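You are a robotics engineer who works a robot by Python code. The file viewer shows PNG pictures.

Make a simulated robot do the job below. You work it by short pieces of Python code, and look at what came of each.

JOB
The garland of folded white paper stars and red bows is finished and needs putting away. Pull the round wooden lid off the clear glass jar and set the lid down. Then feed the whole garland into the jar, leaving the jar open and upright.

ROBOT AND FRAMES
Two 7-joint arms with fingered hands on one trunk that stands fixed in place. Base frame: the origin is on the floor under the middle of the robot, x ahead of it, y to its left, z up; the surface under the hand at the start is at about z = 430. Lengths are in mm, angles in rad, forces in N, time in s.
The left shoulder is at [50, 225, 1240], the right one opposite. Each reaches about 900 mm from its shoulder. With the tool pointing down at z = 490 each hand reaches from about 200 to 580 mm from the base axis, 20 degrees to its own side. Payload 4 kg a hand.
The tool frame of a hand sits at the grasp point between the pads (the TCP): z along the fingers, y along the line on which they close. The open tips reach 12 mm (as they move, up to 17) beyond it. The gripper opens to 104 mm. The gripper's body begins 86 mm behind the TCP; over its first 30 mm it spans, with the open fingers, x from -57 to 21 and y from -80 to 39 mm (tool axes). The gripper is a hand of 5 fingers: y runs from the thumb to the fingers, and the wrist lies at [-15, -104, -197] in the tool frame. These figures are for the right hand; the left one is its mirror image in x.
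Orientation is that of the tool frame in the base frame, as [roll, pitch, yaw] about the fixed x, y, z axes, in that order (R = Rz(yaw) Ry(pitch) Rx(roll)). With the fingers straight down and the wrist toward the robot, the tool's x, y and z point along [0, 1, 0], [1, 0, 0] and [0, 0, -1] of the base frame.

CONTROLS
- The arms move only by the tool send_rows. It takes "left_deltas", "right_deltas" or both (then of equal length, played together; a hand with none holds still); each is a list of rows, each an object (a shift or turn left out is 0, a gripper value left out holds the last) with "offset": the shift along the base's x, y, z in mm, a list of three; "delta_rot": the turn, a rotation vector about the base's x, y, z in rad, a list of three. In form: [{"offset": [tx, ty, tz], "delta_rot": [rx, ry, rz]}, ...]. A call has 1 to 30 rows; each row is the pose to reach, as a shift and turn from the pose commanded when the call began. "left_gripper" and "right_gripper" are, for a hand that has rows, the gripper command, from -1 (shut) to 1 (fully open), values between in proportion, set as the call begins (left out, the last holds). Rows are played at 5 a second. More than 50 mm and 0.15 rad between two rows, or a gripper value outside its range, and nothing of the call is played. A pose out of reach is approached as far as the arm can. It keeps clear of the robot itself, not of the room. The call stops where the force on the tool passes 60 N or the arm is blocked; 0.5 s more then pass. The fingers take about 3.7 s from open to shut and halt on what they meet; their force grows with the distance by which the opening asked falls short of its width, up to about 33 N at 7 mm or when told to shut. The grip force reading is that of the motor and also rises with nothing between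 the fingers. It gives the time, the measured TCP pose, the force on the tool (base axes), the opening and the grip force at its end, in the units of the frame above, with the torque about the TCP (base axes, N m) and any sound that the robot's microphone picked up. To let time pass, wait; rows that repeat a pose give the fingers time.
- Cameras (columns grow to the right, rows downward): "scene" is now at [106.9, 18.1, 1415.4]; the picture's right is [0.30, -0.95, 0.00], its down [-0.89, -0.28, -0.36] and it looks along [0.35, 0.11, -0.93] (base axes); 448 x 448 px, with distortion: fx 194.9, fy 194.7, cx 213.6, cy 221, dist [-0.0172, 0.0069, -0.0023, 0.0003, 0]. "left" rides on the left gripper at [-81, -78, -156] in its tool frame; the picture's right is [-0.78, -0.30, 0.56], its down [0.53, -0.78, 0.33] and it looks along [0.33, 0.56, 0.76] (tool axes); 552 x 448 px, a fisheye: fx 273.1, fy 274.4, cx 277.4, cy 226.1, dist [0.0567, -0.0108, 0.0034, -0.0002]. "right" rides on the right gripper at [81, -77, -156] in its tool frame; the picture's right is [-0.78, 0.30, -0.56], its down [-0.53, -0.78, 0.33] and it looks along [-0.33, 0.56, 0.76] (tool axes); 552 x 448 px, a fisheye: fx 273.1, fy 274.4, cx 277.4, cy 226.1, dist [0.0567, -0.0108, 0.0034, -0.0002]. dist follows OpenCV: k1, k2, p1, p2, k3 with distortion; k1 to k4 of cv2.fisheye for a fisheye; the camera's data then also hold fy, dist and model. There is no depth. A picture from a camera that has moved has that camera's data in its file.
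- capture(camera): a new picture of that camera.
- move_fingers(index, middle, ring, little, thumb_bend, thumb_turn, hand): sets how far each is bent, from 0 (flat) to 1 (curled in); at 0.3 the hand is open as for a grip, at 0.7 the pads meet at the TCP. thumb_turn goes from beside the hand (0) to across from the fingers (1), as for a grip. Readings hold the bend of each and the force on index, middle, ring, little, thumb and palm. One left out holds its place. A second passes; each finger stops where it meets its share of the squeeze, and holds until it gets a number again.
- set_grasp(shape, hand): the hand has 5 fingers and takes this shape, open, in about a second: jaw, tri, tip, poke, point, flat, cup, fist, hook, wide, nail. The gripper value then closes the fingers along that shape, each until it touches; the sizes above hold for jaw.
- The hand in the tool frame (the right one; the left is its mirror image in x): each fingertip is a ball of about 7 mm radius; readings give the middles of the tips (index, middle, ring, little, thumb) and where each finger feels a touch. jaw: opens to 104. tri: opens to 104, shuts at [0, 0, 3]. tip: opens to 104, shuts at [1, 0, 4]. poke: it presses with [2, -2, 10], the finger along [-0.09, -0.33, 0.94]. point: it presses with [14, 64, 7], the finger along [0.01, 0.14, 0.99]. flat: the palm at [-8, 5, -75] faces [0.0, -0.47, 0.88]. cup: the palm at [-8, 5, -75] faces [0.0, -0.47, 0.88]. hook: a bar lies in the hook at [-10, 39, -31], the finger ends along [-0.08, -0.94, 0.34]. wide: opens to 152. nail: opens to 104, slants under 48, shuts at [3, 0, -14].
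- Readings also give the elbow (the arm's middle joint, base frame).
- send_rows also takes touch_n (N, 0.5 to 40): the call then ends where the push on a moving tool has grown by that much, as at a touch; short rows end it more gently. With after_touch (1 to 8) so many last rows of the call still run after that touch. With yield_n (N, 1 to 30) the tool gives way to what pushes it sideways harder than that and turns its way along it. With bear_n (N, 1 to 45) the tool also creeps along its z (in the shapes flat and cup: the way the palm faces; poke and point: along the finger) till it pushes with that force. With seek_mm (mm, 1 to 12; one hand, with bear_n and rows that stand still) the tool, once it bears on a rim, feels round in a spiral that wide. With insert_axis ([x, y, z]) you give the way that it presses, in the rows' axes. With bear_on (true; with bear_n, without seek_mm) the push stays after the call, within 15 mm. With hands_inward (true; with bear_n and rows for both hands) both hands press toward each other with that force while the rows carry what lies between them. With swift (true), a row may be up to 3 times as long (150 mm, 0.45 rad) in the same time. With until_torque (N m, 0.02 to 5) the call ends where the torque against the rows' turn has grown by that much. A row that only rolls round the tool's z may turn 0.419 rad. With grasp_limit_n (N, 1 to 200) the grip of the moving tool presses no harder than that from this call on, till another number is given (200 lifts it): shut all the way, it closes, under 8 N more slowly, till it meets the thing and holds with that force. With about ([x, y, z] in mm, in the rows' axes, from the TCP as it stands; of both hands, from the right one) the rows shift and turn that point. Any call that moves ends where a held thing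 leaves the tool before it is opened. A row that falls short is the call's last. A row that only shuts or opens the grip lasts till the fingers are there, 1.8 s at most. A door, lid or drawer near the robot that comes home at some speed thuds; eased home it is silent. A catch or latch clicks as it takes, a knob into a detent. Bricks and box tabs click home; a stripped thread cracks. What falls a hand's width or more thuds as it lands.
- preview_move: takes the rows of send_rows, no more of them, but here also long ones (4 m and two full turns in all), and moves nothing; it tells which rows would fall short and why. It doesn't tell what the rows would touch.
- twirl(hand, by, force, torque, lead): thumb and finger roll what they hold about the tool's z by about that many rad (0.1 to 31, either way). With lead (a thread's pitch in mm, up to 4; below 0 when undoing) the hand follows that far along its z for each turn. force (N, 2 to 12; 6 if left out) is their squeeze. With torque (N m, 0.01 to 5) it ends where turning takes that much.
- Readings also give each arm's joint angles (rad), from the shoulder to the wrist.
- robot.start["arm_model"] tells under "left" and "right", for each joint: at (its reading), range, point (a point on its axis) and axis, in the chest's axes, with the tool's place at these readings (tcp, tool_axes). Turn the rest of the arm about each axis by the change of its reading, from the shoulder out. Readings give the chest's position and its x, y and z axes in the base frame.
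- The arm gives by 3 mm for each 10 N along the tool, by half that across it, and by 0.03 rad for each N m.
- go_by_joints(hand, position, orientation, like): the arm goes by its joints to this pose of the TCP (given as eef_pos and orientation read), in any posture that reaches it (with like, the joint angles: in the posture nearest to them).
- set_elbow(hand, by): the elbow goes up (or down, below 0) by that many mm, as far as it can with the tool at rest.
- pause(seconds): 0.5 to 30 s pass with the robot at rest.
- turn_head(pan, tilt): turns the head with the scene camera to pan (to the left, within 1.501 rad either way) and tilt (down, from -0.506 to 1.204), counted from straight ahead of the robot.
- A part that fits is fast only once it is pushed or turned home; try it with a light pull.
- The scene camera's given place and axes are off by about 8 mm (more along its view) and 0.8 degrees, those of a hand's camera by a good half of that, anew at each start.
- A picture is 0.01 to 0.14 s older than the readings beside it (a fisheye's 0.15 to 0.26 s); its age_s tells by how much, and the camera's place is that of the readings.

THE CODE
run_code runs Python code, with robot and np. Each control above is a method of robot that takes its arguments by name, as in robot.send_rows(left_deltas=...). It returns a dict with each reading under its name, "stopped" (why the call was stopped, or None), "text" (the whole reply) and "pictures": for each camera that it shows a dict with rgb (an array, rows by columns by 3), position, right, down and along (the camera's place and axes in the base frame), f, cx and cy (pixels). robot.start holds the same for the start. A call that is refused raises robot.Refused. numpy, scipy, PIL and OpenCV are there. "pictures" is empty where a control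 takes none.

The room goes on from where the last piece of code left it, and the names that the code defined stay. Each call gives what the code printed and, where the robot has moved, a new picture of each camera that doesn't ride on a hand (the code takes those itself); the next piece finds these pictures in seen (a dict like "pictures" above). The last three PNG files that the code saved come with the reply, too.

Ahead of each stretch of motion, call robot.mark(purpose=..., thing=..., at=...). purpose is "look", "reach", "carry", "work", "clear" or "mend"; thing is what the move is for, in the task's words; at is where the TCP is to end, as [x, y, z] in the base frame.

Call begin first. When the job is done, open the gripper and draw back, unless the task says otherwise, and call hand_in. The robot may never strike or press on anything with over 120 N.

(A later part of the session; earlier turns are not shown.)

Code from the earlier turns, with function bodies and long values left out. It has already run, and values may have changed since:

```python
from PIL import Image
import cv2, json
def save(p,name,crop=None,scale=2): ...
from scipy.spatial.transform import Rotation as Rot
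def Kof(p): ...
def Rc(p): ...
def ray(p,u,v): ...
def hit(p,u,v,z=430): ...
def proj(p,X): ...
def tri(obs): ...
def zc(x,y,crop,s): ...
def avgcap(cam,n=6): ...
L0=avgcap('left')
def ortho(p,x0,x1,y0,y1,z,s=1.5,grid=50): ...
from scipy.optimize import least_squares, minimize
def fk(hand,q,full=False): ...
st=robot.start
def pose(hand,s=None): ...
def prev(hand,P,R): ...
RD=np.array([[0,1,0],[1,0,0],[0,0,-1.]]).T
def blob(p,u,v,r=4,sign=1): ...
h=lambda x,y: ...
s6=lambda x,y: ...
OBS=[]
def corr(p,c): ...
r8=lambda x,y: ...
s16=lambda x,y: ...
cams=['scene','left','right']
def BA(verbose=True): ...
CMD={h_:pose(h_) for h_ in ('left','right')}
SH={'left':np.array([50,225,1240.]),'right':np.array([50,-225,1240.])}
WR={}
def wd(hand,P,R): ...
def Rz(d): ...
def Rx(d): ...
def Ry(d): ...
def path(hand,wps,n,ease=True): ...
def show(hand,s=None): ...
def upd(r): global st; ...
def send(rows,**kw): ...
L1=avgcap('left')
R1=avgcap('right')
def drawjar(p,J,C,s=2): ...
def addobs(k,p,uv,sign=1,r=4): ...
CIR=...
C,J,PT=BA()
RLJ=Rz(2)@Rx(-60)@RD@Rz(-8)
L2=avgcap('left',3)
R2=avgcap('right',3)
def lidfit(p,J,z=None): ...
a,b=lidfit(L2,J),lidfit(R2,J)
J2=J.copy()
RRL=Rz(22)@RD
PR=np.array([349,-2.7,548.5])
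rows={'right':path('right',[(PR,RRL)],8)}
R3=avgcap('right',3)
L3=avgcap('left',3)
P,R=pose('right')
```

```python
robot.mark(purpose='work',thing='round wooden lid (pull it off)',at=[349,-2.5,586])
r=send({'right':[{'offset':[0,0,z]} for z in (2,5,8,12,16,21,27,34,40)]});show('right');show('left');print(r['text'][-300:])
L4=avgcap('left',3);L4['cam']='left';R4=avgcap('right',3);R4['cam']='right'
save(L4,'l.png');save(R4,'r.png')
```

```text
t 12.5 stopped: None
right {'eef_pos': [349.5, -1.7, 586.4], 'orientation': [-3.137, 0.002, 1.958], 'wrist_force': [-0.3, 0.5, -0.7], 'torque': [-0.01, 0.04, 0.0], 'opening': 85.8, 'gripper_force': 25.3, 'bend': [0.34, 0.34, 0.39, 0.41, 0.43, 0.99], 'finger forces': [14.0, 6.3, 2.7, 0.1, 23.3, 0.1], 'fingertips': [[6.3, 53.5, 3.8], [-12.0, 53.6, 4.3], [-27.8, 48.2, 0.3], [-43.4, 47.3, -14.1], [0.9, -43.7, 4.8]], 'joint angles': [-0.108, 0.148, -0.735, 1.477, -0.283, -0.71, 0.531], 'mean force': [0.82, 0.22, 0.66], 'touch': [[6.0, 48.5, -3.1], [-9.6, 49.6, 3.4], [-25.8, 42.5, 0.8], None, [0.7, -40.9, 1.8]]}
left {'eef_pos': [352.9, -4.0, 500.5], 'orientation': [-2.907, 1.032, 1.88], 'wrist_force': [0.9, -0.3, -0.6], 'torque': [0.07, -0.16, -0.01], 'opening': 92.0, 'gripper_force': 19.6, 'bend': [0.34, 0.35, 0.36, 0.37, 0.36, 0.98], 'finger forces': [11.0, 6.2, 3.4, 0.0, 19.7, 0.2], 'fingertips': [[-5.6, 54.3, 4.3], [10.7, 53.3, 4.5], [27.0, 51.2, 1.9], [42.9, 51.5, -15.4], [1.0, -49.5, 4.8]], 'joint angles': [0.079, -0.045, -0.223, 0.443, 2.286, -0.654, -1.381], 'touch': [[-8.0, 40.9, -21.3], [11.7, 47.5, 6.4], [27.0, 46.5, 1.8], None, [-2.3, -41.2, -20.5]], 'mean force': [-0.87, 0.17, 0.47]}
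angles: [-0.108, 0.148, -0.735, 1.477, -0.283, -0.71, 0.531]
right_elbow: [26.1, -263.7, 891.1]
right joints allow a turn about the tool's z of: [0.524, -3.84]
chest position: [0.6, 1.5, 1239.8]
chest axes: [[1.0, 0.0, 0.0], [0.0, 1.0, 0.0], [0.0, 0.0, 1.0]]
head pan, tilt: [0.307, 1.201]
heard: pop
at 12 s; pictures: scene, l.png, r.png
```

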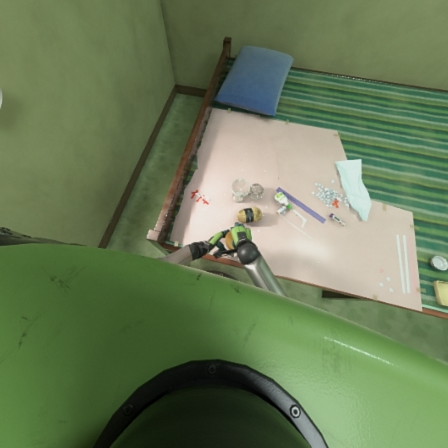

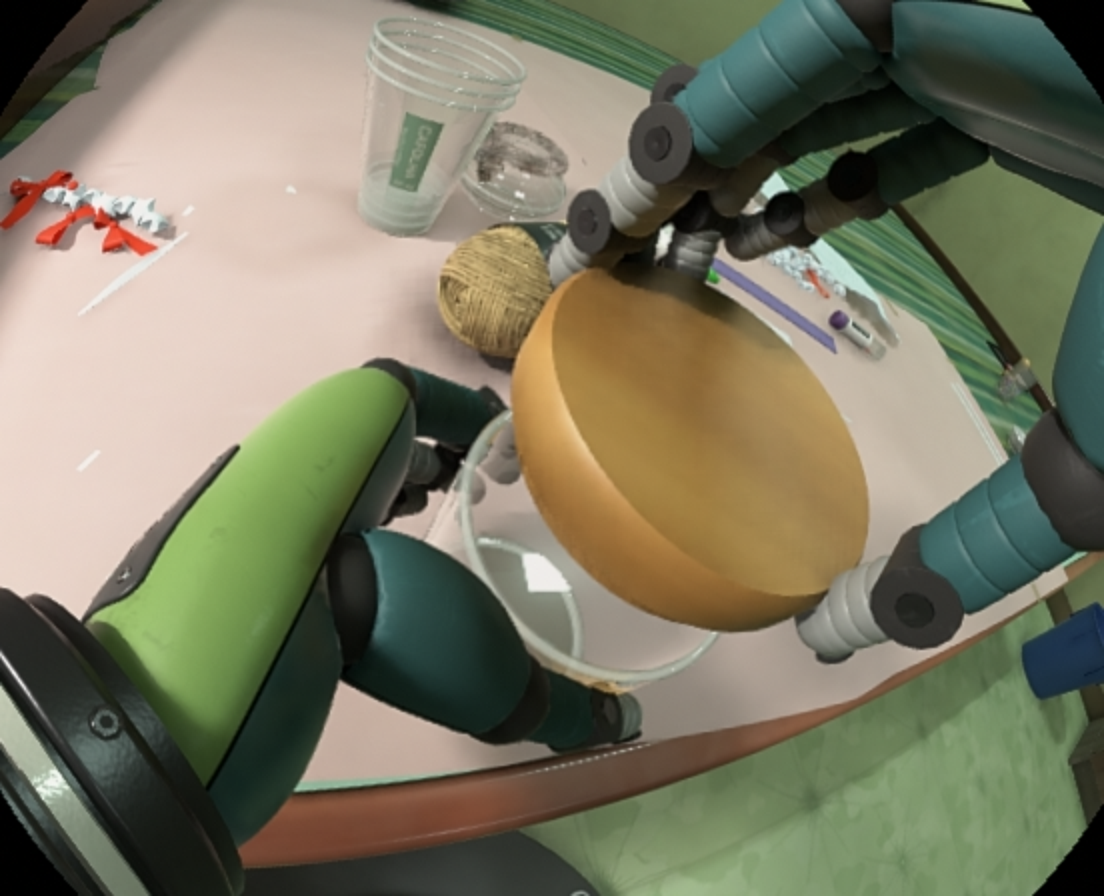

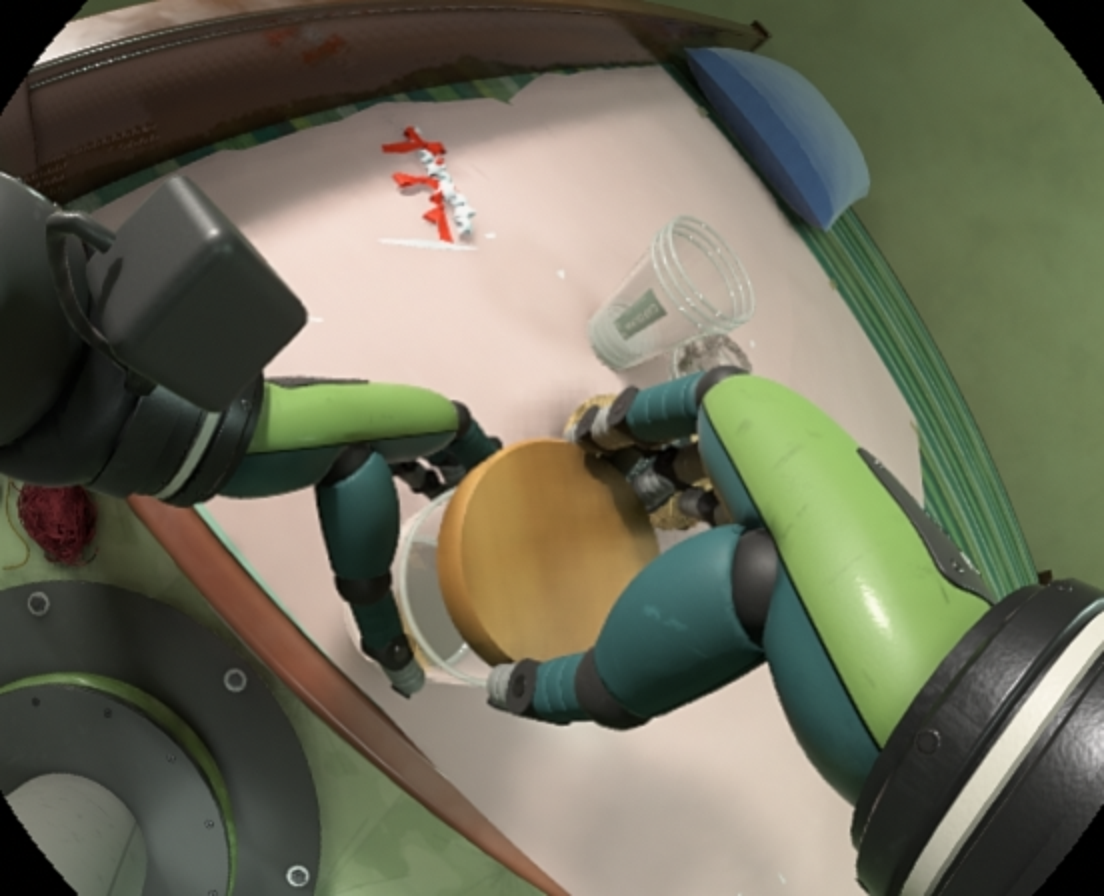

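```python
RS=Rz(15)@RD
robot.mark(purpose='carry',thing='round wooden lid',at=[385,-165,454])
r=send({'right':path('right',[([366,-100,582],Rz(19)@RD),([382,-158,530],RS),([385,-165,472],RS)],11)})
print(pose('right')[0],st['right_wrist_force'])
r=send({'right':[{'offset':[0,0,-z]} for z in np.arange(3,34,3.)]},touch_n=2.5);show('right')
R5=avgcap('right',3);R5['cam']='right';L5=avgcap('left',3);L5['cam']='left';save(R5,'r.png');save(L5,'l.png')
```

```text
t 15.2 stopped: None
[ 386.3 -166.2  471.9] [-1.0, 0.2, -0.1]
t 17.4 stopped: stopped in row 9 (right hand): the force on the tool changed by as much as was asked; the commanded pose now lies on the row's line, as far along as the tool got
right {'eef_pos': [386.2, -165.3, 452.5], 'orientation': [-3.139, 0.001, 1.836], 'wrist_force': [-1.0, -0.2, -0.3], 'torque': [-0.08, 0.01, -0.02], 'opening': 80.8, 'gripper_force': 24.8, 'bend': [0.35, 0.35, 0.39, 0.39, 0.46, 0.99], 'finger forces': [13.8, 6.8, 2.9, 0.0, 23.2, 0.0], 'fingertips': [[6.1, 52.2, 3.9], [-11.1, 53.1, 4.5], [-28.3, 46.3, -0.1], [-42.9, 47.5, -13.0], [0.3, -44.9, 3.3]], 'joint angles': [0.045, 0.201, -0.578, 0.84, -0.18, -0.164, 0.545], 'mean force': [0.82, 0.22, 0.66], 'touch': [[6.6, 48.0, -2.1], [-9.9, 48.0, 3.6], [-25.7, 43.1, -0.2], None, [0.3, -39.8, 1.2]]}
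at 17 s; pictures: scene, r.png, l.png
```

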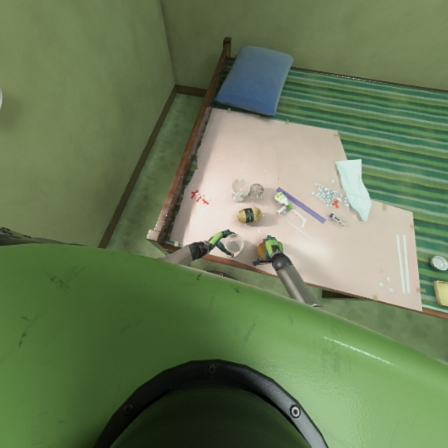

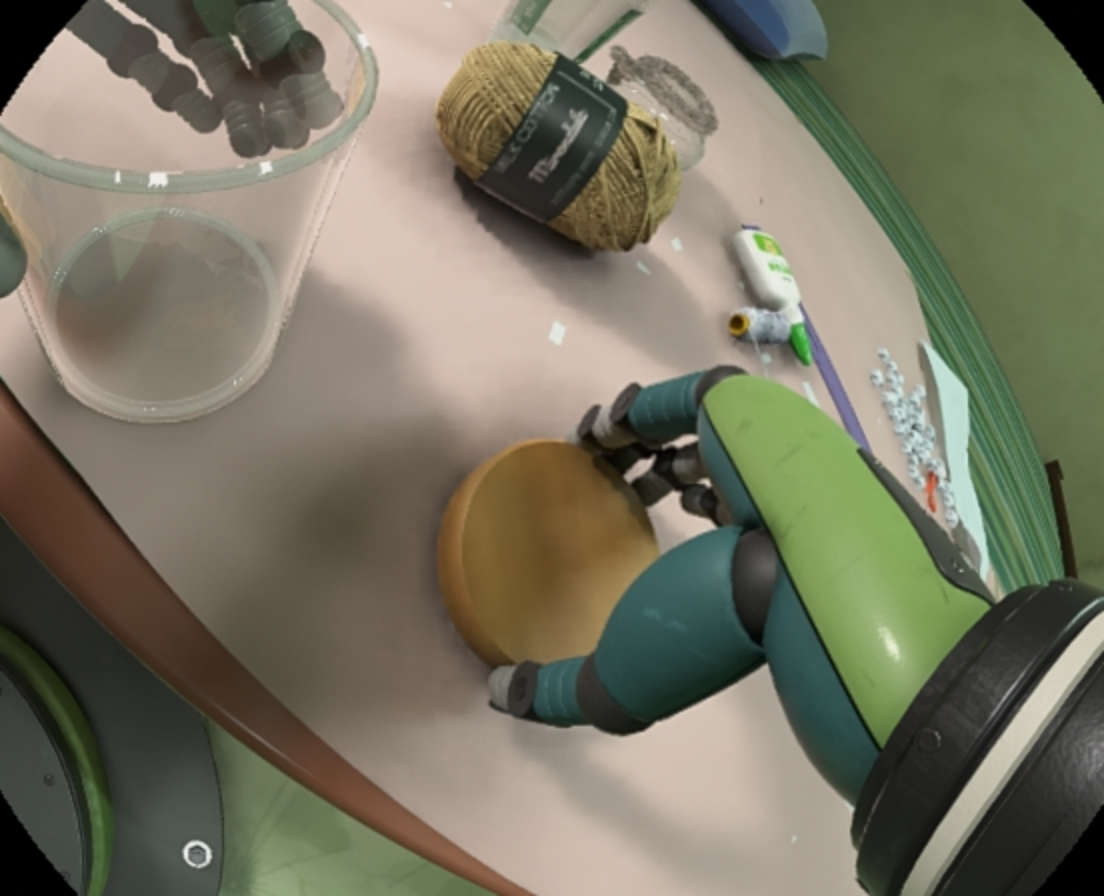

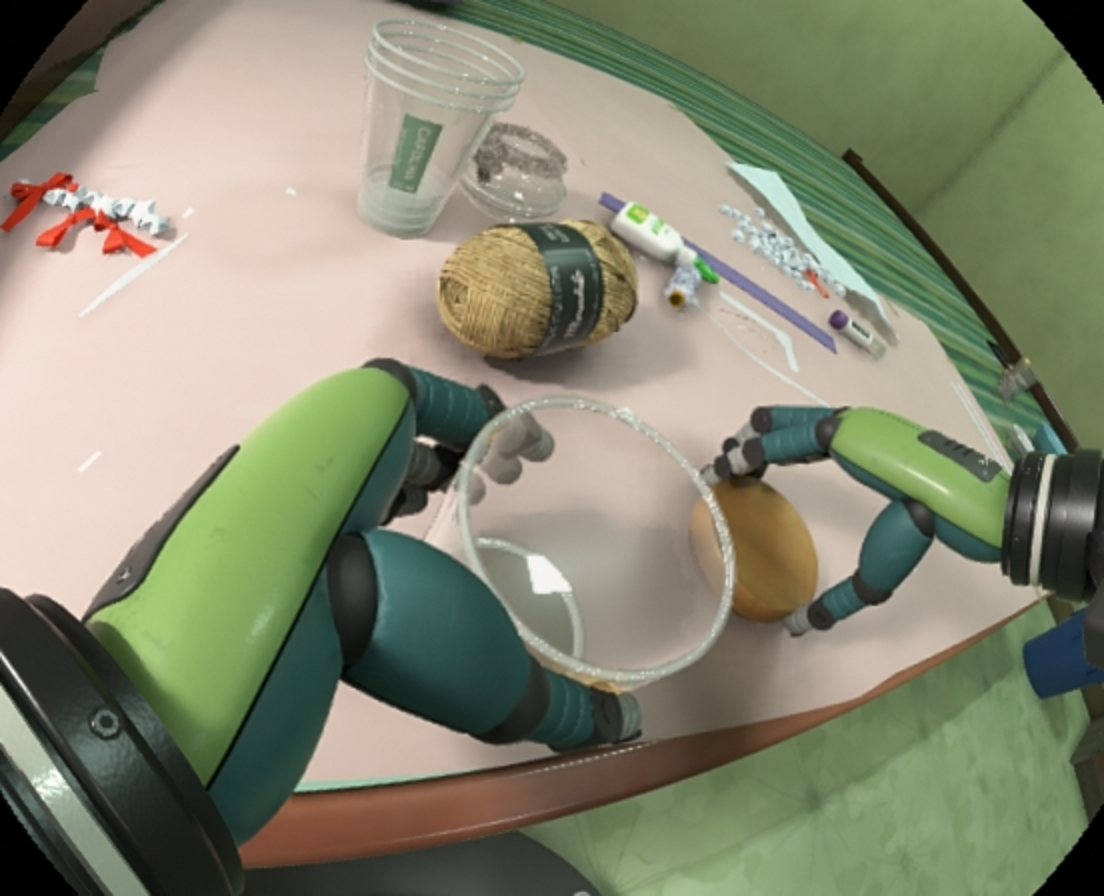

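```python
robot.mark(purpose='clear',thing='round wooden lid and clear glass jar',at=[354,80,522])
r=send({'left':[{'offset':[0.7,0.5,0]},{'offset':[1.5,1,0]},{'offset':[1.5,2,0]},{'offset':[1.5,3,0]}],'right':[{'offset':[0.5,0,0]},{'offset':[1.5,0,0]},{'offset':[2.5,0.5,0]},{'offset':[3,1,1]}]},left_gripper=1,right_gripper=1)
print(st['left_opening'],st['right_opening'],st['left_finger forces'],st['right_finger forces'])
assert st['left_opening']>99 and st['right_opening']>98
RG=Ry(13)@RD
rows={'left':path('left',[([353,45,510],RLJ),([356,90,524],RLJ),([400,165,535],Ry(7)@Rx(-28)@RD@Rz(-3)),([455,205,505],RG)],17),
      'right':path('right',[([389,-164,510],RS),([400,-150,600],Rz(20)@RD)],17)}
t=robot.preview_move(left_deltas=rows['left'],right_deltas=rows['right'])['text'];print(t)
if t.startswith('every'):
    robot.mark(purpose='reach',thing='garland',at=[455,205,505])
    r=send(rows);show('left')
    r=upd(robot.move_fingers(hand='left',index=0.08,middle=0.08,ring=0.08,little=0.08));show('left')
    print([np.linalg.norm(np.array(t)-WR['left']) for t in st['left_fingertips']])
    R6=avgcap('right',4);R6['cam']='right';L6=avgcap('left',4);L6['cam']='left';save(R6,'r.png');save(L6,'l.png')
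```

```text
t 19.9 stopped: None
103.0 99.2 [0.0, 0.0, 0.0, 0.0, 0.2, 0.0] [0.0, 0.0, 0.0, 0.0, 0.0, 0.0]
every row is in reach
left fingertips at the last pose, as now bent (base frame): [[511.0, 198.0, 489.0], [512.0, 215.0, 487.0], [514.0, 232.0, 491.0], [515.0, 247.0, 510.0], [397.0, 204.0, 516.0]]
right fingertips at the last pose, as now bent (base frame): [[451.0, -125.0, 596.0], [458.0, -141.0, 595.0], [464.0, -157.0, 599.0], [465.0, -171.0, 617.0], [342.0, -171.0, 598.0]]
t 24.3 stopped: None
left {'eef_pos': [454.3, 204.9, 504.9], 'orientation': [-2.915, 0.001, 1.575], 'wrist_force': [0.3, 0.1, -0.4], 'torque': [-0.02, -0.01, 0.02], 'opening': 103.0, 'gripper_force': 0.0, 'bend': [0.31, 0.3, 0.3, 0.31, 0.3, 0.97], 'finger forces': [0.0, 0.0, 0.0, 0.0, 0.1, 0.0], 'fingertips': [[-6.1, 57.4, 3.0], [10.7, 59.3, 3.9], [27.9, 60.3, 0.0], [42.8, 56.5, -19.0], [0.2, -60.2, 2.2]], 'joint angles': [0.202, 0.232, -0.531, 0.939, 0.143, -0.639, 0.457], 'touch': [[-7.4, 42.4, -18.7], [11.0, 48.5, 5.9], [27.8, 46.6, 2.1], None, [-3.2, -40.4, -21.1]], 'mean force': [-0.87, 0.17, 0.47]}
left {'eef_pos': [454.2, 204.7, 504.9], 'orientation': [-2.915, 0.001, 1.575], 'wrist_force': [-0.3, 0.2, -0.3], 'torque': [-0.01, -0.01, 0.02], 'opening': 116.2, 'gripper_force': 0.1, 'bend': [0.22, 0.12, 0.09, 0.18, 0.24, 0.98], 'finger forces': [0.0, 0.1, 0.1, 0.0, 0.0, 0.1], 'fingertips': [[-9.2, 70.9, -3.1], [11.5, 88.7, -6.4], [31.4, 88.6, -14.2], [48.4, 64.5, -23.4], [0.2, -60.2, 2.2]], 'joint angles': [0.201, 0.232, -0.531, 0.939, 0.143, -0.639, 0.459], 'touch': [[-7.4, 42.4, -18.7], [11.0, 48.5, 5.9], [27.8, 46.6, 2.1], None, [-3.2, -40.4, -21.1]], 'mean force': [0.04, 0.03, -0.19]}
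[np.float64(262.72110247667456), np.float64(271.5509771526505), np.float64(266.5388819151145), np.float64(244.70759423556785), np.float64(204.80313883473397)]
at 26 s; pictures: scene, r.png, l.png
```

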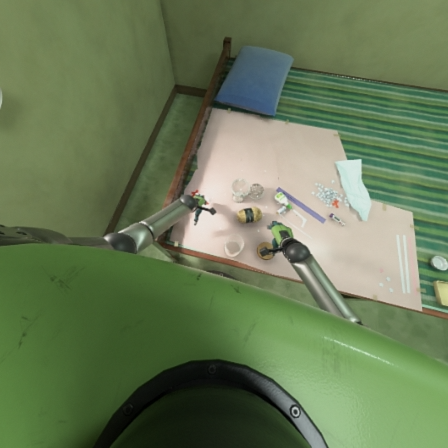

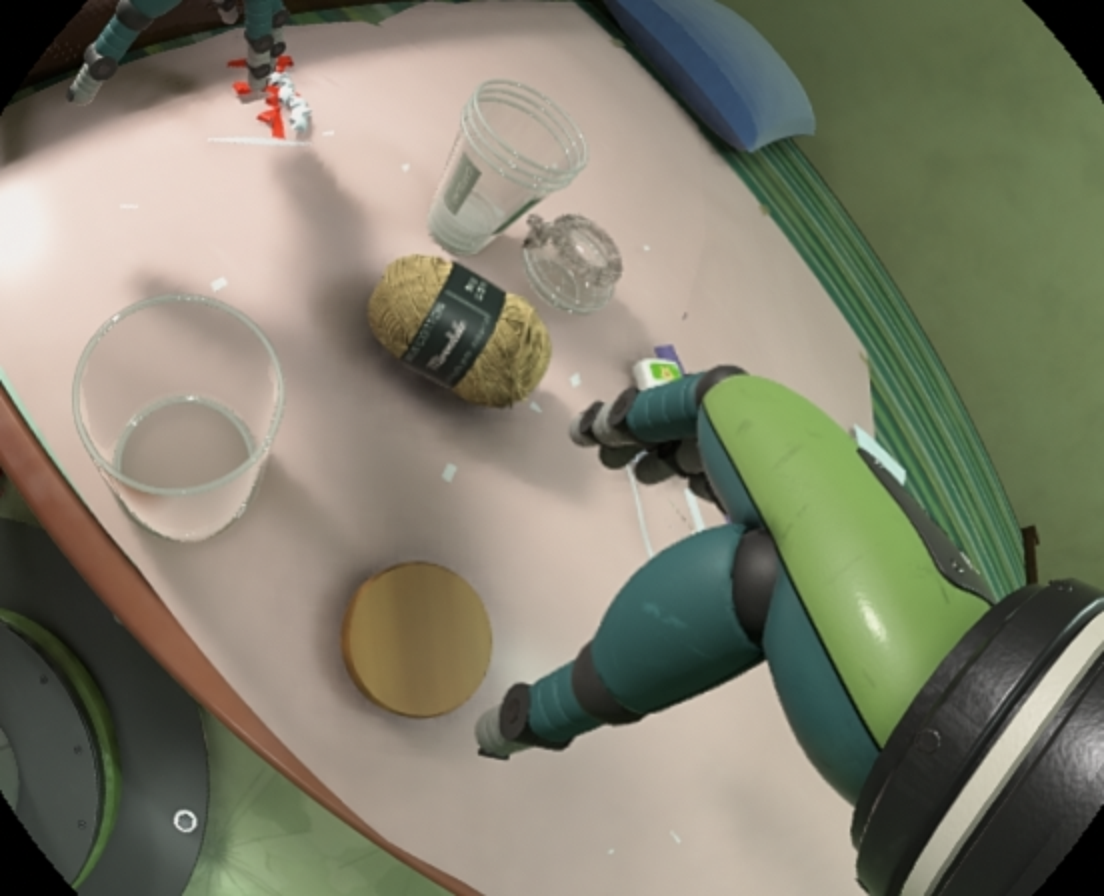

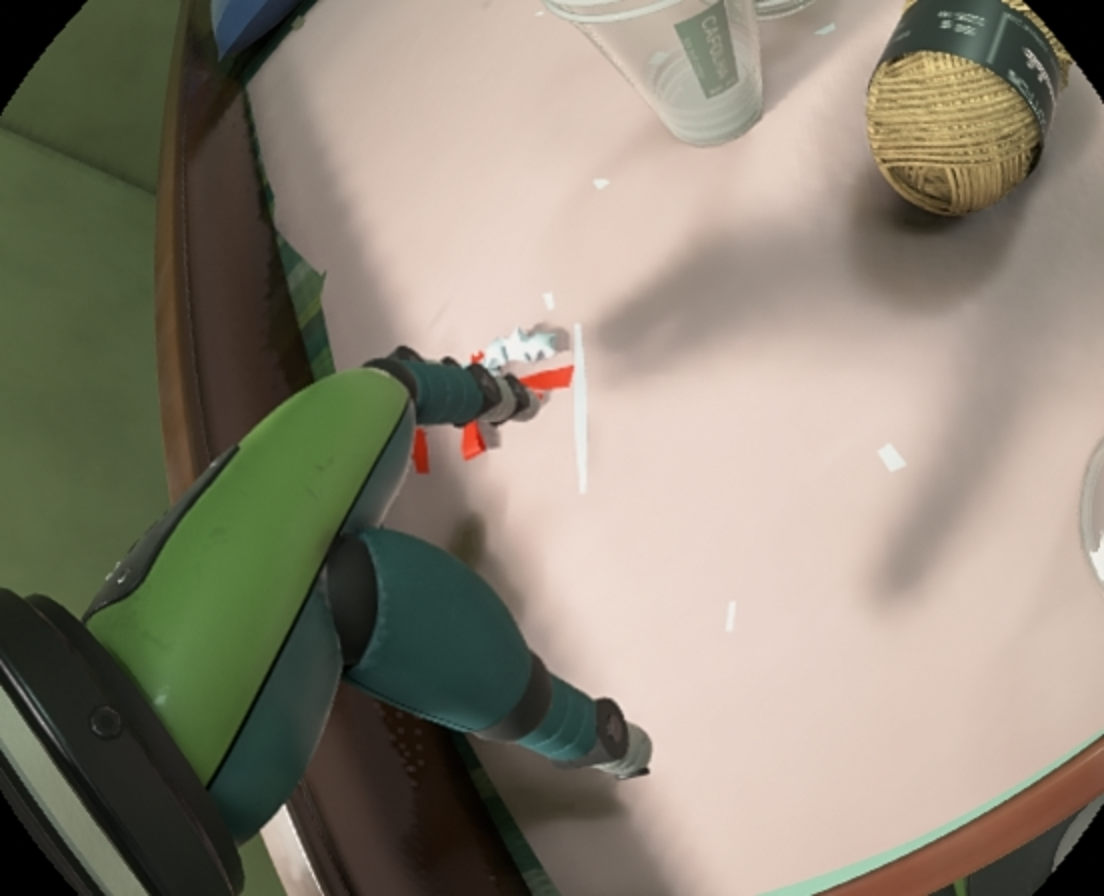

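```python
r=robot.capture(camera='left');print(r['text'][:900])
addobs('g',L6,h(548,301),r=6);addobs('h',L6,h(601,184),r=6);addobs('f',L6,h(891,458),r=11);addobs('i',L6,h(731,616),r=10)
addobs('g',R6,h(328,133));addobs('h',R6,h(405,168));addobs('f',R6,h(219,285),r=7);addobs('i',R6,h(128,206),r=7);addobs('c',R6,h(449,472),r=7);addobs('d',R6,h(575,379),r=6);addobs('a',R6,h(647,248));addobs('b',R6,h(685,316),-1)
addobs('c',R5,h(557,333),r=9);addobs('d',R5,h(677,244),r=6);addobs('i',L5,h(89,461),r=9);addobs('g',L5,h(188,213));addobs('h',L5,h(291,191));addobs('i',L0,h(915,814),r=6)
addobs('i',R3,h(329,285),r=7);addobs('g',R3,h(513,207));addobs('h',R3,h(586,249))
C,J,PT=BA();print(PT)
save(L6,'l.png',(200,140,310,250),9)
cc=lambda p:corr(p,C[p['cam']])
a0=lambda x,y:(cc(L0),*zc(x,y,(330,290),9));a1=lambda x,y:(cc(L1),*zc(x,y,(65,90),10));b1=lambda x,y:(cc(R1),*zc(x,y,(180,70),12))
for n,o in {'endstar':[a0(675,288),a1(850,425),b1(620,690)],'s2':[a0(605,275),a1(778,355),b1(615,610)],'s3':[a0(535,280),a1(680,320),b1(595,530)],'s4':[a0(475,335),a1(580,300),b1(525,465)],
 'bead':[a0(342,368),a1(430,205),b1(490,310)],'knotL':[a0(205,385),a1(250,190),b1(405,208)],'knotM':[a0(425,435),a1(440,355),b1(400,412)],'knotR':[a0(585,380),a1(648,408),b1(490,570)],
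 'tailR':[a0(768,385),a1(842,556),b1(510,762)],'loopR':[a0(655,455),a1(672,520),b1(425,640)],'loopM':[a0(445,575),a1(328,470),b1(252,410)],'tailL':[a0(250,600),a1(85,378),b1(172,227)]}.items(): print(n,*[np.array(v) for v in tri(o)])
```

```text
taken
scene [0.95 3.21 0.89] [-0.46  0.05 -0.06]
left [ 2.92 -0.95  6.75] [-0.01 -0.1  -0.  ]
right [-1.89 -3.   -3.5 ] [-0.61  0.05 -0.02]
zs,jx,jy,zt,zl,rl,rb [433.01 348.76  -0.7  553.1  538.27  43.85  44.12] [0.91 1.46 0.74 0.9  0.99 0.17 0.39] rms 0.7437662767385003 3.011473857650818
{'a': array([859.15, -64.46]), 'b': array([ 833.41, -151.29]), 'c': array([ 479.64, -111.06]), 'd': array([ 628.54, -122.83]), 'e': array([820.96,  69.3 ]), 'f': array([433.25,  84.67]), 'g': array([593.02, 178.35]), 'h': array([636.33, 118.58]), 'i': array([410.49, 174.86])}
endstar [569.65 192.26 437.56] [1.62 0.84 0.8 ]
s2 [577.1  203.42 440.  ] [0.44 0.71 0.81]
s3 [582.32 216.76 439.71] [0.95 0.99 0.33]
s4 [577.9  230.15 441.94] [0.54 1.01 0.89]
bead [582.55 253.   449.85] [0.22 0.31 0.34]
knotL [592.   281.79 439.9 ] [0.83 0.84 1.  ]
knotM [565.83 246.29 438.97] [0.14 0.49 0.58]
knotR [561.76 216.15 439.44] [0.82 1.15 0.8 ]
tailR [546.2  187.31 435.4 ] [0.58 0.31 0.46]
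loopR [544.35 209.49 437.62] [0.43 0.29 0.31]
loopM [541.15 253.15 439.07] [0.23 0.23 0.15]
tailL [551.7  289.88 437.43] [0.1  0.48 0.55]
at 26 s; pictures: l.png
```

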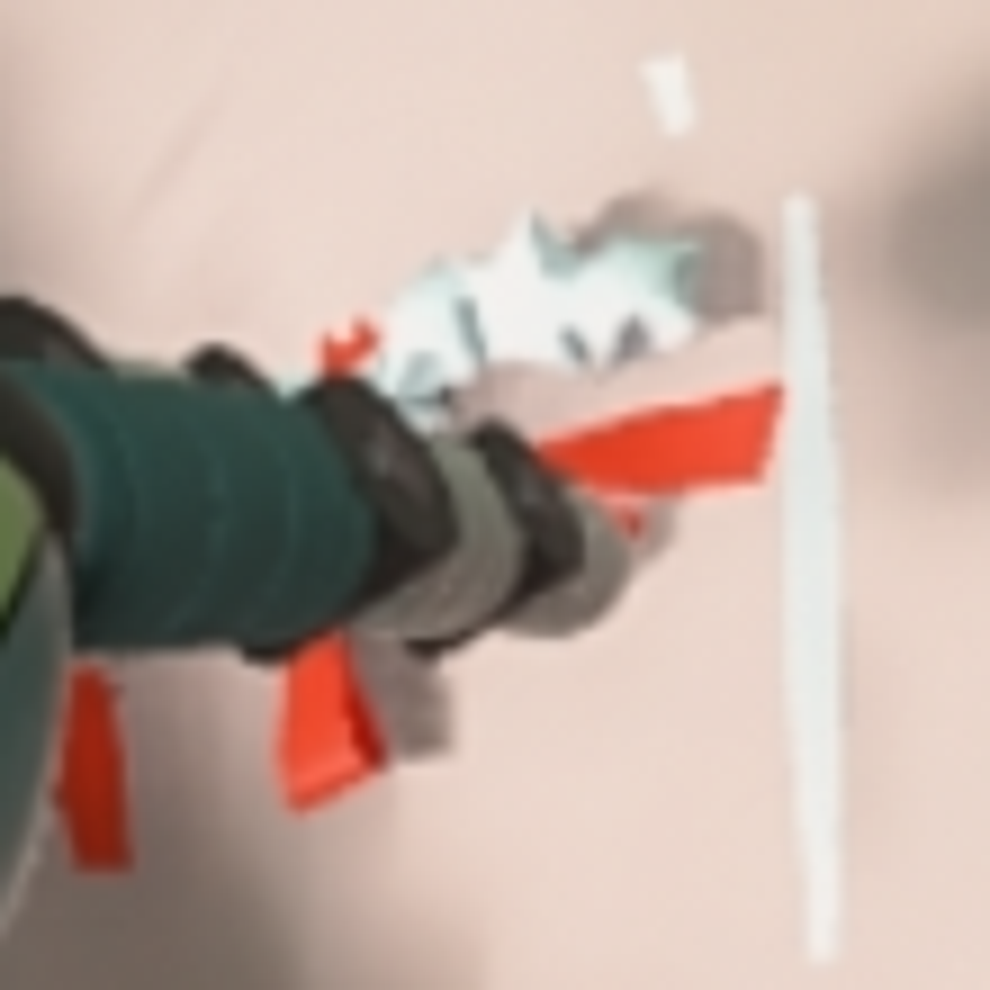

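```python
robot.mark(purpose='reach',thing='garland',at=[480,185,465])
r=upd(robot.move_fingers(hand='left',index=0.02,middle=0.02,ring=0.02,little=0.08));print(r['text'][:900])
print([np.linalg.norm(np.array(t)-WR['left']) for t in st['left_fingertips']])
```

```text
time: 26.9
left_eef_pos: [454.2, 204.7, 504.9]
left_orientation: [-2.915, 0.001, 1.575]
left_wrist_force: [0.2, 0.0, 0.1]
left_mean force: [-0.28, -0.24, -0.12]
left_torque: [0.0, 0.01, 0.0]
left_opening: 126.9
left_gripper_force: 0.0
left_shape: fingers
left_bend: [0.12, 0.02, 0.02, 0.17, 0.31, 0.99]
left_finger forces: [0.0, 0.1, 0.0, 0.1, 0.0, 0.1]
left_fingertips: [[-10.8, 81.3, -11.0], [11.3, 103.4, -17.0], [32.0, 96.2, -21.3], [49.0, 64.8, -25.1], [0.1, -58.9, 2.0]]
left_joint angles: [0.201, 0.232, -0.531, 0.939, 0.143, -0.639, 0.459]
left_elbow: [137.9, 295.0, 907.2]
right_eef_pos: [399.2, -150.4, 598.7]
right_orientation: [-3.139, -0.004, 1.916]
right_wrist_force: [1.1, -0.1, 0.0]
right_mean force: [0.03, -0.15, -0.22]
right_torque: [0.03, -0.06, -0.01]
right_opening: 99.2
right_gripper_force: 0.1
right_shape: jaw
right_bend: [0.3, 0.3, 0.3, 0.32, 0.33, 0.97]
right_finger forces
[np.float64(264.2987430854701), np.float64(275.1437845864582), np.float64(267.40841385894964), np.float64(243.79433520604888), np.float64(204.9009167391872)]
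at 27 s; pictures: scene
```

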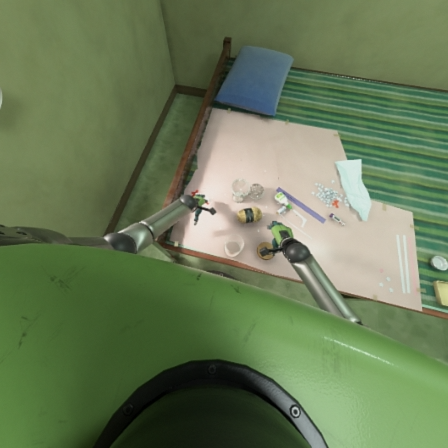

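```python
TIP=np.array([11.3,103.4,-17.0])
def reachpose(T,tip=None):
    tip=TIP if tip is None else tip
    T=np.array(T,float);d=T-SH['left'];d/=np.linalg.norm(d);v=tip-WR['left'];v/=np.linalg.norm(v)
    R=Rot.align_vectors([d,[0,1,0]],[v,[1,0,0]],weights=[1e4,1])[0].as_matrix()
    return T-R@tip,R
def tips(hand='left'):
    P,R=pose(hand);return np.array([P+R@t for t in st[hand+'_fingertips']])
for T in ([573,193,462],[573,193,450],[573,193,446],[573,193,442],[573,193,439]):
    P,R=reachpose(T);print(T,P,wd('left',P,R),prev('left',P,R)['text'].split('\n')[0])
P,RG=reachpose([572,193,449]);P=P+[0,0,15]
rows={'left':path('left',[(P,RG)],7)}
robot.mark(purpose='reach',thing='garland',at=P.tolist())
r=send(rows);print(r['text'][:650]);print(tips())
def snap(n=3):
    global Lc,Rr
    Lc=avgcap('left',n);Lc['cam']='left';Rr=avgcap('right',n);Rr['cam']='right'
def zoom(p,X,w,name,pts=(),out=900):
    q=cc(p);u,v=proj(q,X)[0];u,v=int(u),int(v);s=out/(2*w);crop=(u-w,v-w,u+w,v+w)
    im=np.array(Image.fromarray(p['rgb']).crop(crop).resize((out,out),Image.BICUBIC))
    for Y in pts:
        a,b=proj(q,Y)[0];cv2.circle(im,(int((a-crop[0]+.5)*s),int((b-crop[1]+.5)*s)),4,(0,0,255),-1)
    Image.fromarray(im).save(name);return lambda x,y:(q,*zc(x,y,crop,s))
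snap();zl=zoom(Lc,[565,200,445],55,'l.png',list(tips())+[[570,192,437.5]]);zr=zoom(Rr,[565,200,445],40,'r.png',list(tips())+[[570,192,437.5]])
```

```text
[573, 193, 462] [468.63 183.09 472.83] 662.8524840636743 every row is in reach
[573, 193, 450] [468.71 183.07 461.56] 672.8293162985441 every row is in reach
[573, 193, 446] [468.74 183.06 457.8 ] 676.1653134471474 every row is in reach
[573, 193, 442] [468.77 183.05 454.04] 679.5064131307464 every row is in reach
[573, 193, 439] [468.79 183.05 451.22] 682.0155542916029 every row is in reach
t 28.8 stopped: None
time: 28.8
left_eef_pos: [469.3, 183.1, 474.2]
left_orientation: [-2.871, 0.014, 1.558]
left_wrist_force: [-1.0, -0.3, 0.3]
left_torque: [0.0, 0.02, 0.0]
left_opening: 135.3
left_gripper_force: 0.1
left_shape: fingers
left_bend: [0.05, 0.02, 0.02, 0.16, 0.31, 0.99]
left_finger forces: [0.0, 0.1, 0.1, 0.0, 0.0, 0.1]
left_fingertips: [[-10.8, 89.2, -16.3], [11.3, 103.4, -17.0], [32.0, 96.2, -21.3], [49.2, 66.2, -25.4], [0.8, -60.4, 2.4]]
left_joint angles: [0.349, 0.12, -0.559, 0.6, 0.211, -0.515, 0.375]
left_elbow: [186.4, 255.2, 916.8]
right_eef_pos: [399.2, -150.3, 598.7]
right_orientation: [-3.139, -0.004, 1.916]
right_wrist_force: [-0.2, 0
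[[559.46 171.03 466.22]
 [573.62 192.91 462.79]
 [568.09 213.76 468.56]
 [540.51 231.48 480.29]
 [410.47 184.85 488.02]]
at 29 s; pictures: scene, l.png, r.png
```

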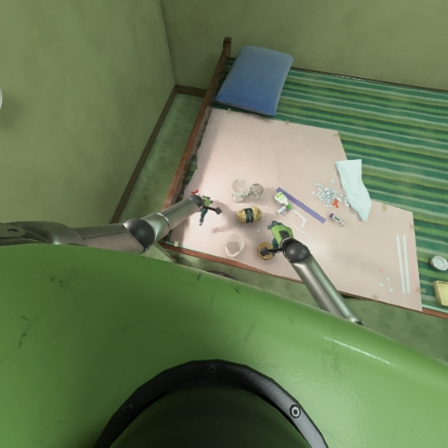

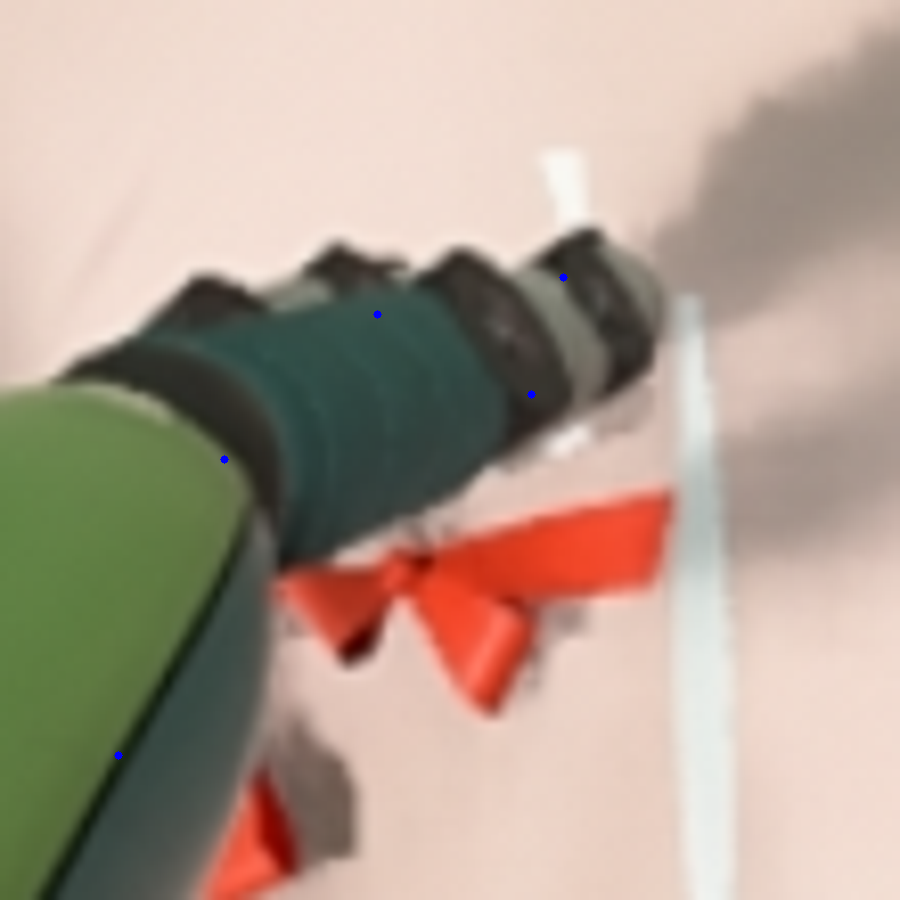

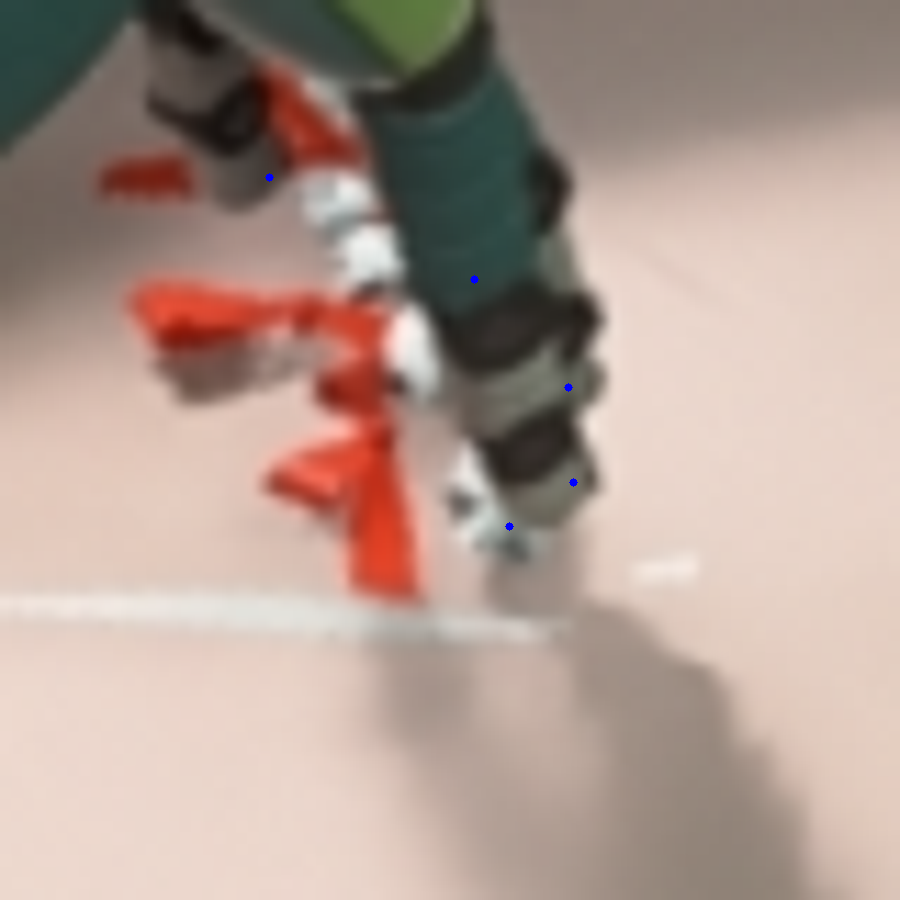

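```python
CAMT={'left':np.array([-81,-78,-156.]),'right':np.array([81,-77,-156.])}
HE={}
for h_,p in (('left',Lc),('right',Rr)):
    P,R=pose(h_);HE[h_]=(R.T@(p['position']-P),R.T@Rc(p))
def toolpose(p):
    t,M=HE[p['cam']];R=Rc(p)@M.T;return p['position']-R@t,R
def tw(p,t): P,R=toolpose(p);return P+R@np.array(t)
KN=[(L1,tw(L1,[-0.2,-59.3,1.9]),h(624,748)),(L1,tw(L1,[-5.8,57.6,2.7]),h(529,429)),
(R1,tw(R1,[0.1,-59,2.3]),h(503,729)),(R1,tw(R1,[5.6,58.4,3.3]),h(589,428)),
(L1,tw(R1,[5.6,58.4,3.3]),h(819,292)),(L1,tw(R1,[0.1,-59,2.3]),h(1043,594)),
(R1,tw(L1,[-5.8,57.6,2.7]),h(422,404)),(R1,tw(L1,[-0.2,-59.3,1.9]),h(254,544)),
(L3,tw(R3,[5.6,58.4,3.3]),None),
(Lc,tips()[0],zl(612,298)[1:]),(Rr,tips()[0],zr(552,483)[1:]),(Rr,tips()[3],zr(240,172)[1:]),(R6,tw(L6,[0.2,-60,2.2]),h(82,91))]
KN=[k for k in KN if k[2] is not None]
def BA2():
    names=sorted(set(o[0] for o in OBS))
    x0=np.r_[np.concatenate([C[c] for c in cams]),J,np.ravel([PT[n] for n in names])]
    def res(x):
        C={c:x[6*i:6*i+6] for i,c in enumerate(cams)};zs,jx,jy,zt,zl,rl,rb=x[18:25];P=x[25:].reshape(-1,2)
        r=[(zs-430)/3]
        for c in cams:
            k=1 if c=='scene' else .55
            r+=list(C[c][:3]/(np.array([5,5,8])*k))+list(C[c][3:]/(0.009*k))
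        for k,p,b in OBS: r+=list((proj(corr(p,C[p['cam']]),[*P[names.index(k)],zs])[0]-b)/1.0)
        for k,p,l in CIR:
            q=corr(p,C[p['cam']]);z,rad={'top':(zt,rl),'low':(zl,rl),'bot':(zs+2,rb)}[k]
            for uv in l:
                X=hit(q,*uv,z);r.append((np.hypot(X[0]-jx,X[1]-jy)-rad)/(np.linalg.norm(X-q['position'])/q['f']*2))
        for p,X,b in KN: r+=list((proj(corr(p,C[p['cam']]),X)[0]-b)/1.3)
        return np.array(r)
    s=least_squares(res,x0,x_scale='jac',loss='soft_l1');x=s.x
    print(s.fun[-2*len(KN):].reshape(-1,2)*1.3)
    return {c:x[6*i:6*i+6] for i,c in enumerate(cams)},x[18:25],dict(zip(names,x[25:].reshape(-1,2)))
C,J,PT=BA2()
for c in cams: print(c,C[c][:3],np.degrees(C[c][3:]))
print(J,PT['g'],PT['i'])
a6=lambda x,y:(cc(L6),*zc(x,y,(200,140),9))
for n,o in {'endstar':[a0(675,288),a1(850,425),b1(620,690),a6(638,295)],'s2':[a0(605,275),a1(778,355),b1(615,610),a6(530,300)],'s3':[a0(535,280),a1(680,320),b1(595,530),a6(430,325)],'knotR':[a0(585,380),a1(648,408),b1(490,570)]}.items(): print(n,*[np.array(v) for v in tri(o)])
```

```text
[[ 2.06 -0.49]
 [ 2.61  1.64]
 [-1.38 -1.9 ]
 [-1.36 -1.07]
 [-1.77  0.14]
 [-2.02 -1.09]
 [ 0.13  1.34]
 [ 0.51  0.64]
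 [-1.65  0.14]
 [-0.14  0.3 ]
 [ 0.17  0.62]
 [ 0.11  0.81]]
scene [0.46 1.17 0.72] [-0.27  0.03  0.02]
left [-0.89 -3.76 11.93] [ 0.1  -0.19 -0.02]
right [-2.17 -5.54  2.49] [-0.45  0.07  0.14]
[428.5  354.92   0.76 548.82 534.02  44.07  44.73] [600.95 181.56] [416.95 178.07]
endstar [577.35 195.84 433.08] [1.91 1.77 0.84 0.77]
s2 [584.77 207.09 435.52] [0.74 1.23 0.88 0.73]
s3 [590.34 220.38 435.28] [0.58 0.67 0.12 0.84]
knotR [569.4  219.68 434.78] [0.33 0.66 0.78]
at 29 s; pictures: none, as the robot has not moved
```

```python
def lstate():
    P,R=pose('left');print('tips',tips()[:3].round(1).tolist(),'wd',round(wd('left',P,R),1),'F',st['left_wrist_force'],'ff',st['left_finger forces'],'bend',st['left_bend'],'q',st['left_joint angles'])
    if 'left_touch' in r: print('touch',[None if t is None else (P+R@t).round(1).tolist() for t in r['left_touch']])
P1,RG=reachpose([578,197,452]);P2=P1+[0,0,-9]
robot.mark(purpose='reach',thing='garland',at=P2.tolist())
r=send({'left':path('left',[(P1,RG),(P2,RG)],8,ease=False)},touch_n=2.5);lstate()
snap();zl=zoom(Lc,[570,200,440],55,'l.png',list(tips()));zr=zoom(Rr,[570,200,440],40,'r.png',list(tips()))
```

```text
t 31.1 stopped: stopped in row 8 (left hand): the force on the tool changed by as much as was asked; the commanded pose now lies on the row's line, as far along as the tool got
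tips [[571.8, 172.3, 453.2], [579.9, 195.3, 445.3], [574.8, 216.6, 451.8]] wd 680.1 F [0.4, 0.1, 1.5] ff [0.0, 1.3, 0.0, 0.0, 0.0, 0.0] bend [0.02, 0.02, 0.02, 0.15, 0.31, 0.99] q [0.483, 0.033, -0.555, 0.243, 0.302, -0.309, 0.26]
touch [None, [578.5, 198.3, 440.2], None, None, None]
at 32 s; pictures: scene, l.png, r.png
```

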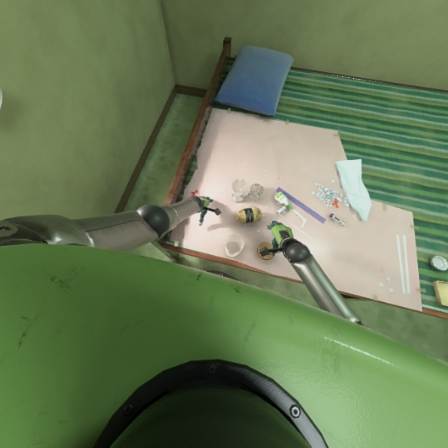

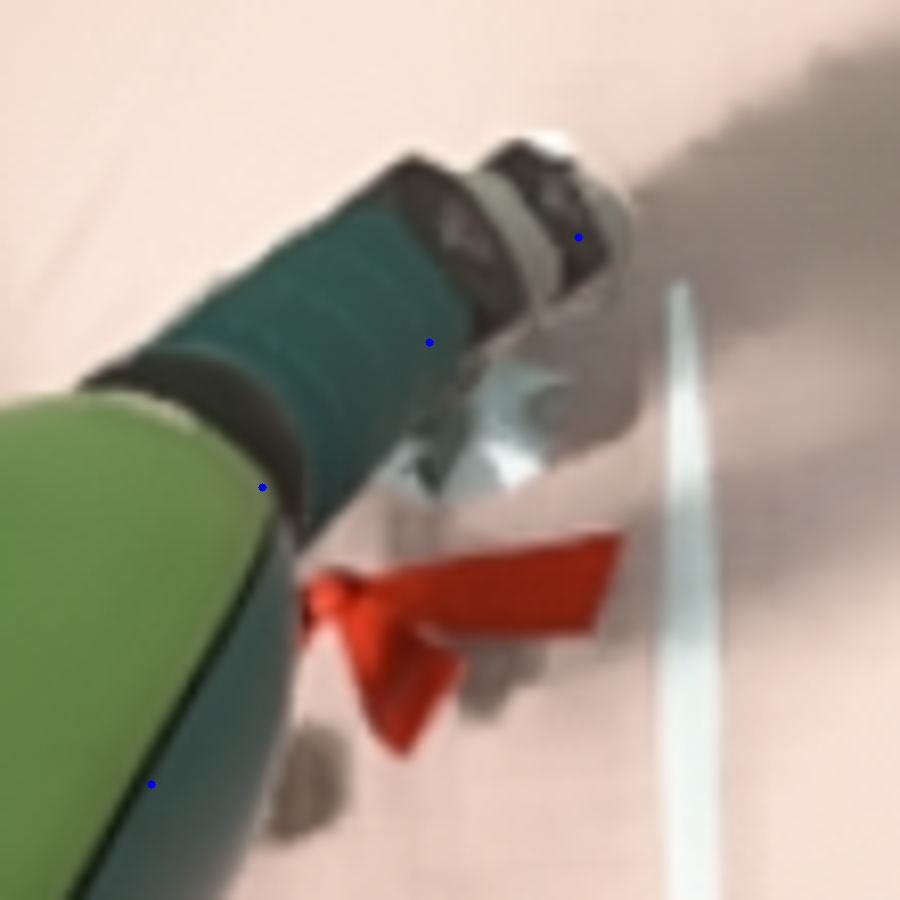

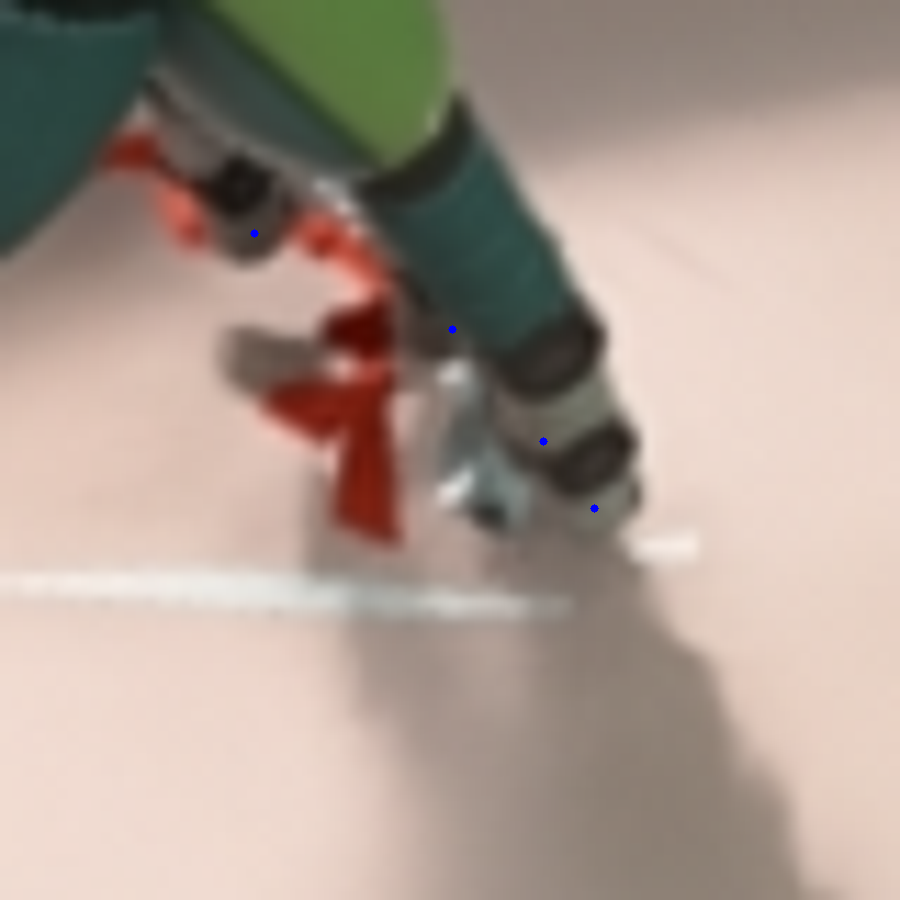

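```python
robot.mark(purpose='work',thing='garland (draw it within reach)',at=(CMD['left'][0]+[-20,-2,-3]).tolist())
r=send({'left':[{'offset':o} for o in ([-2,0,-1],[-5,0,-2],[-9,-0.5,-2.7],[-14,-1,-3],[-20,-2,-3])]});lstate()
snap();zl=zoom(Lc,[560,205,440],60,'l.png',list(tips()));zr=zoom(Rr,[570,200,440],40,'r.png',list(tips()))
```

```text
t 33.8 stopped: None
tips [[548.9, 171.0, 449.5], [556.9, 193.9, 441.3], [551.9, 215.3, 448.0]] wd 671.0 F [0.1, 0.1, 0.0] ff [0.0, 0.0, 0.0, 0.0, 0.0, 0.0] bend [0.02, 0.02, 0.02, 0.05, 0.31, 0.99] q [0.368, 0.087, -0.555, 0.457, 0.215, -0.398, 0.358]
at 34 s; pictures: scene, l.png, r.png
```

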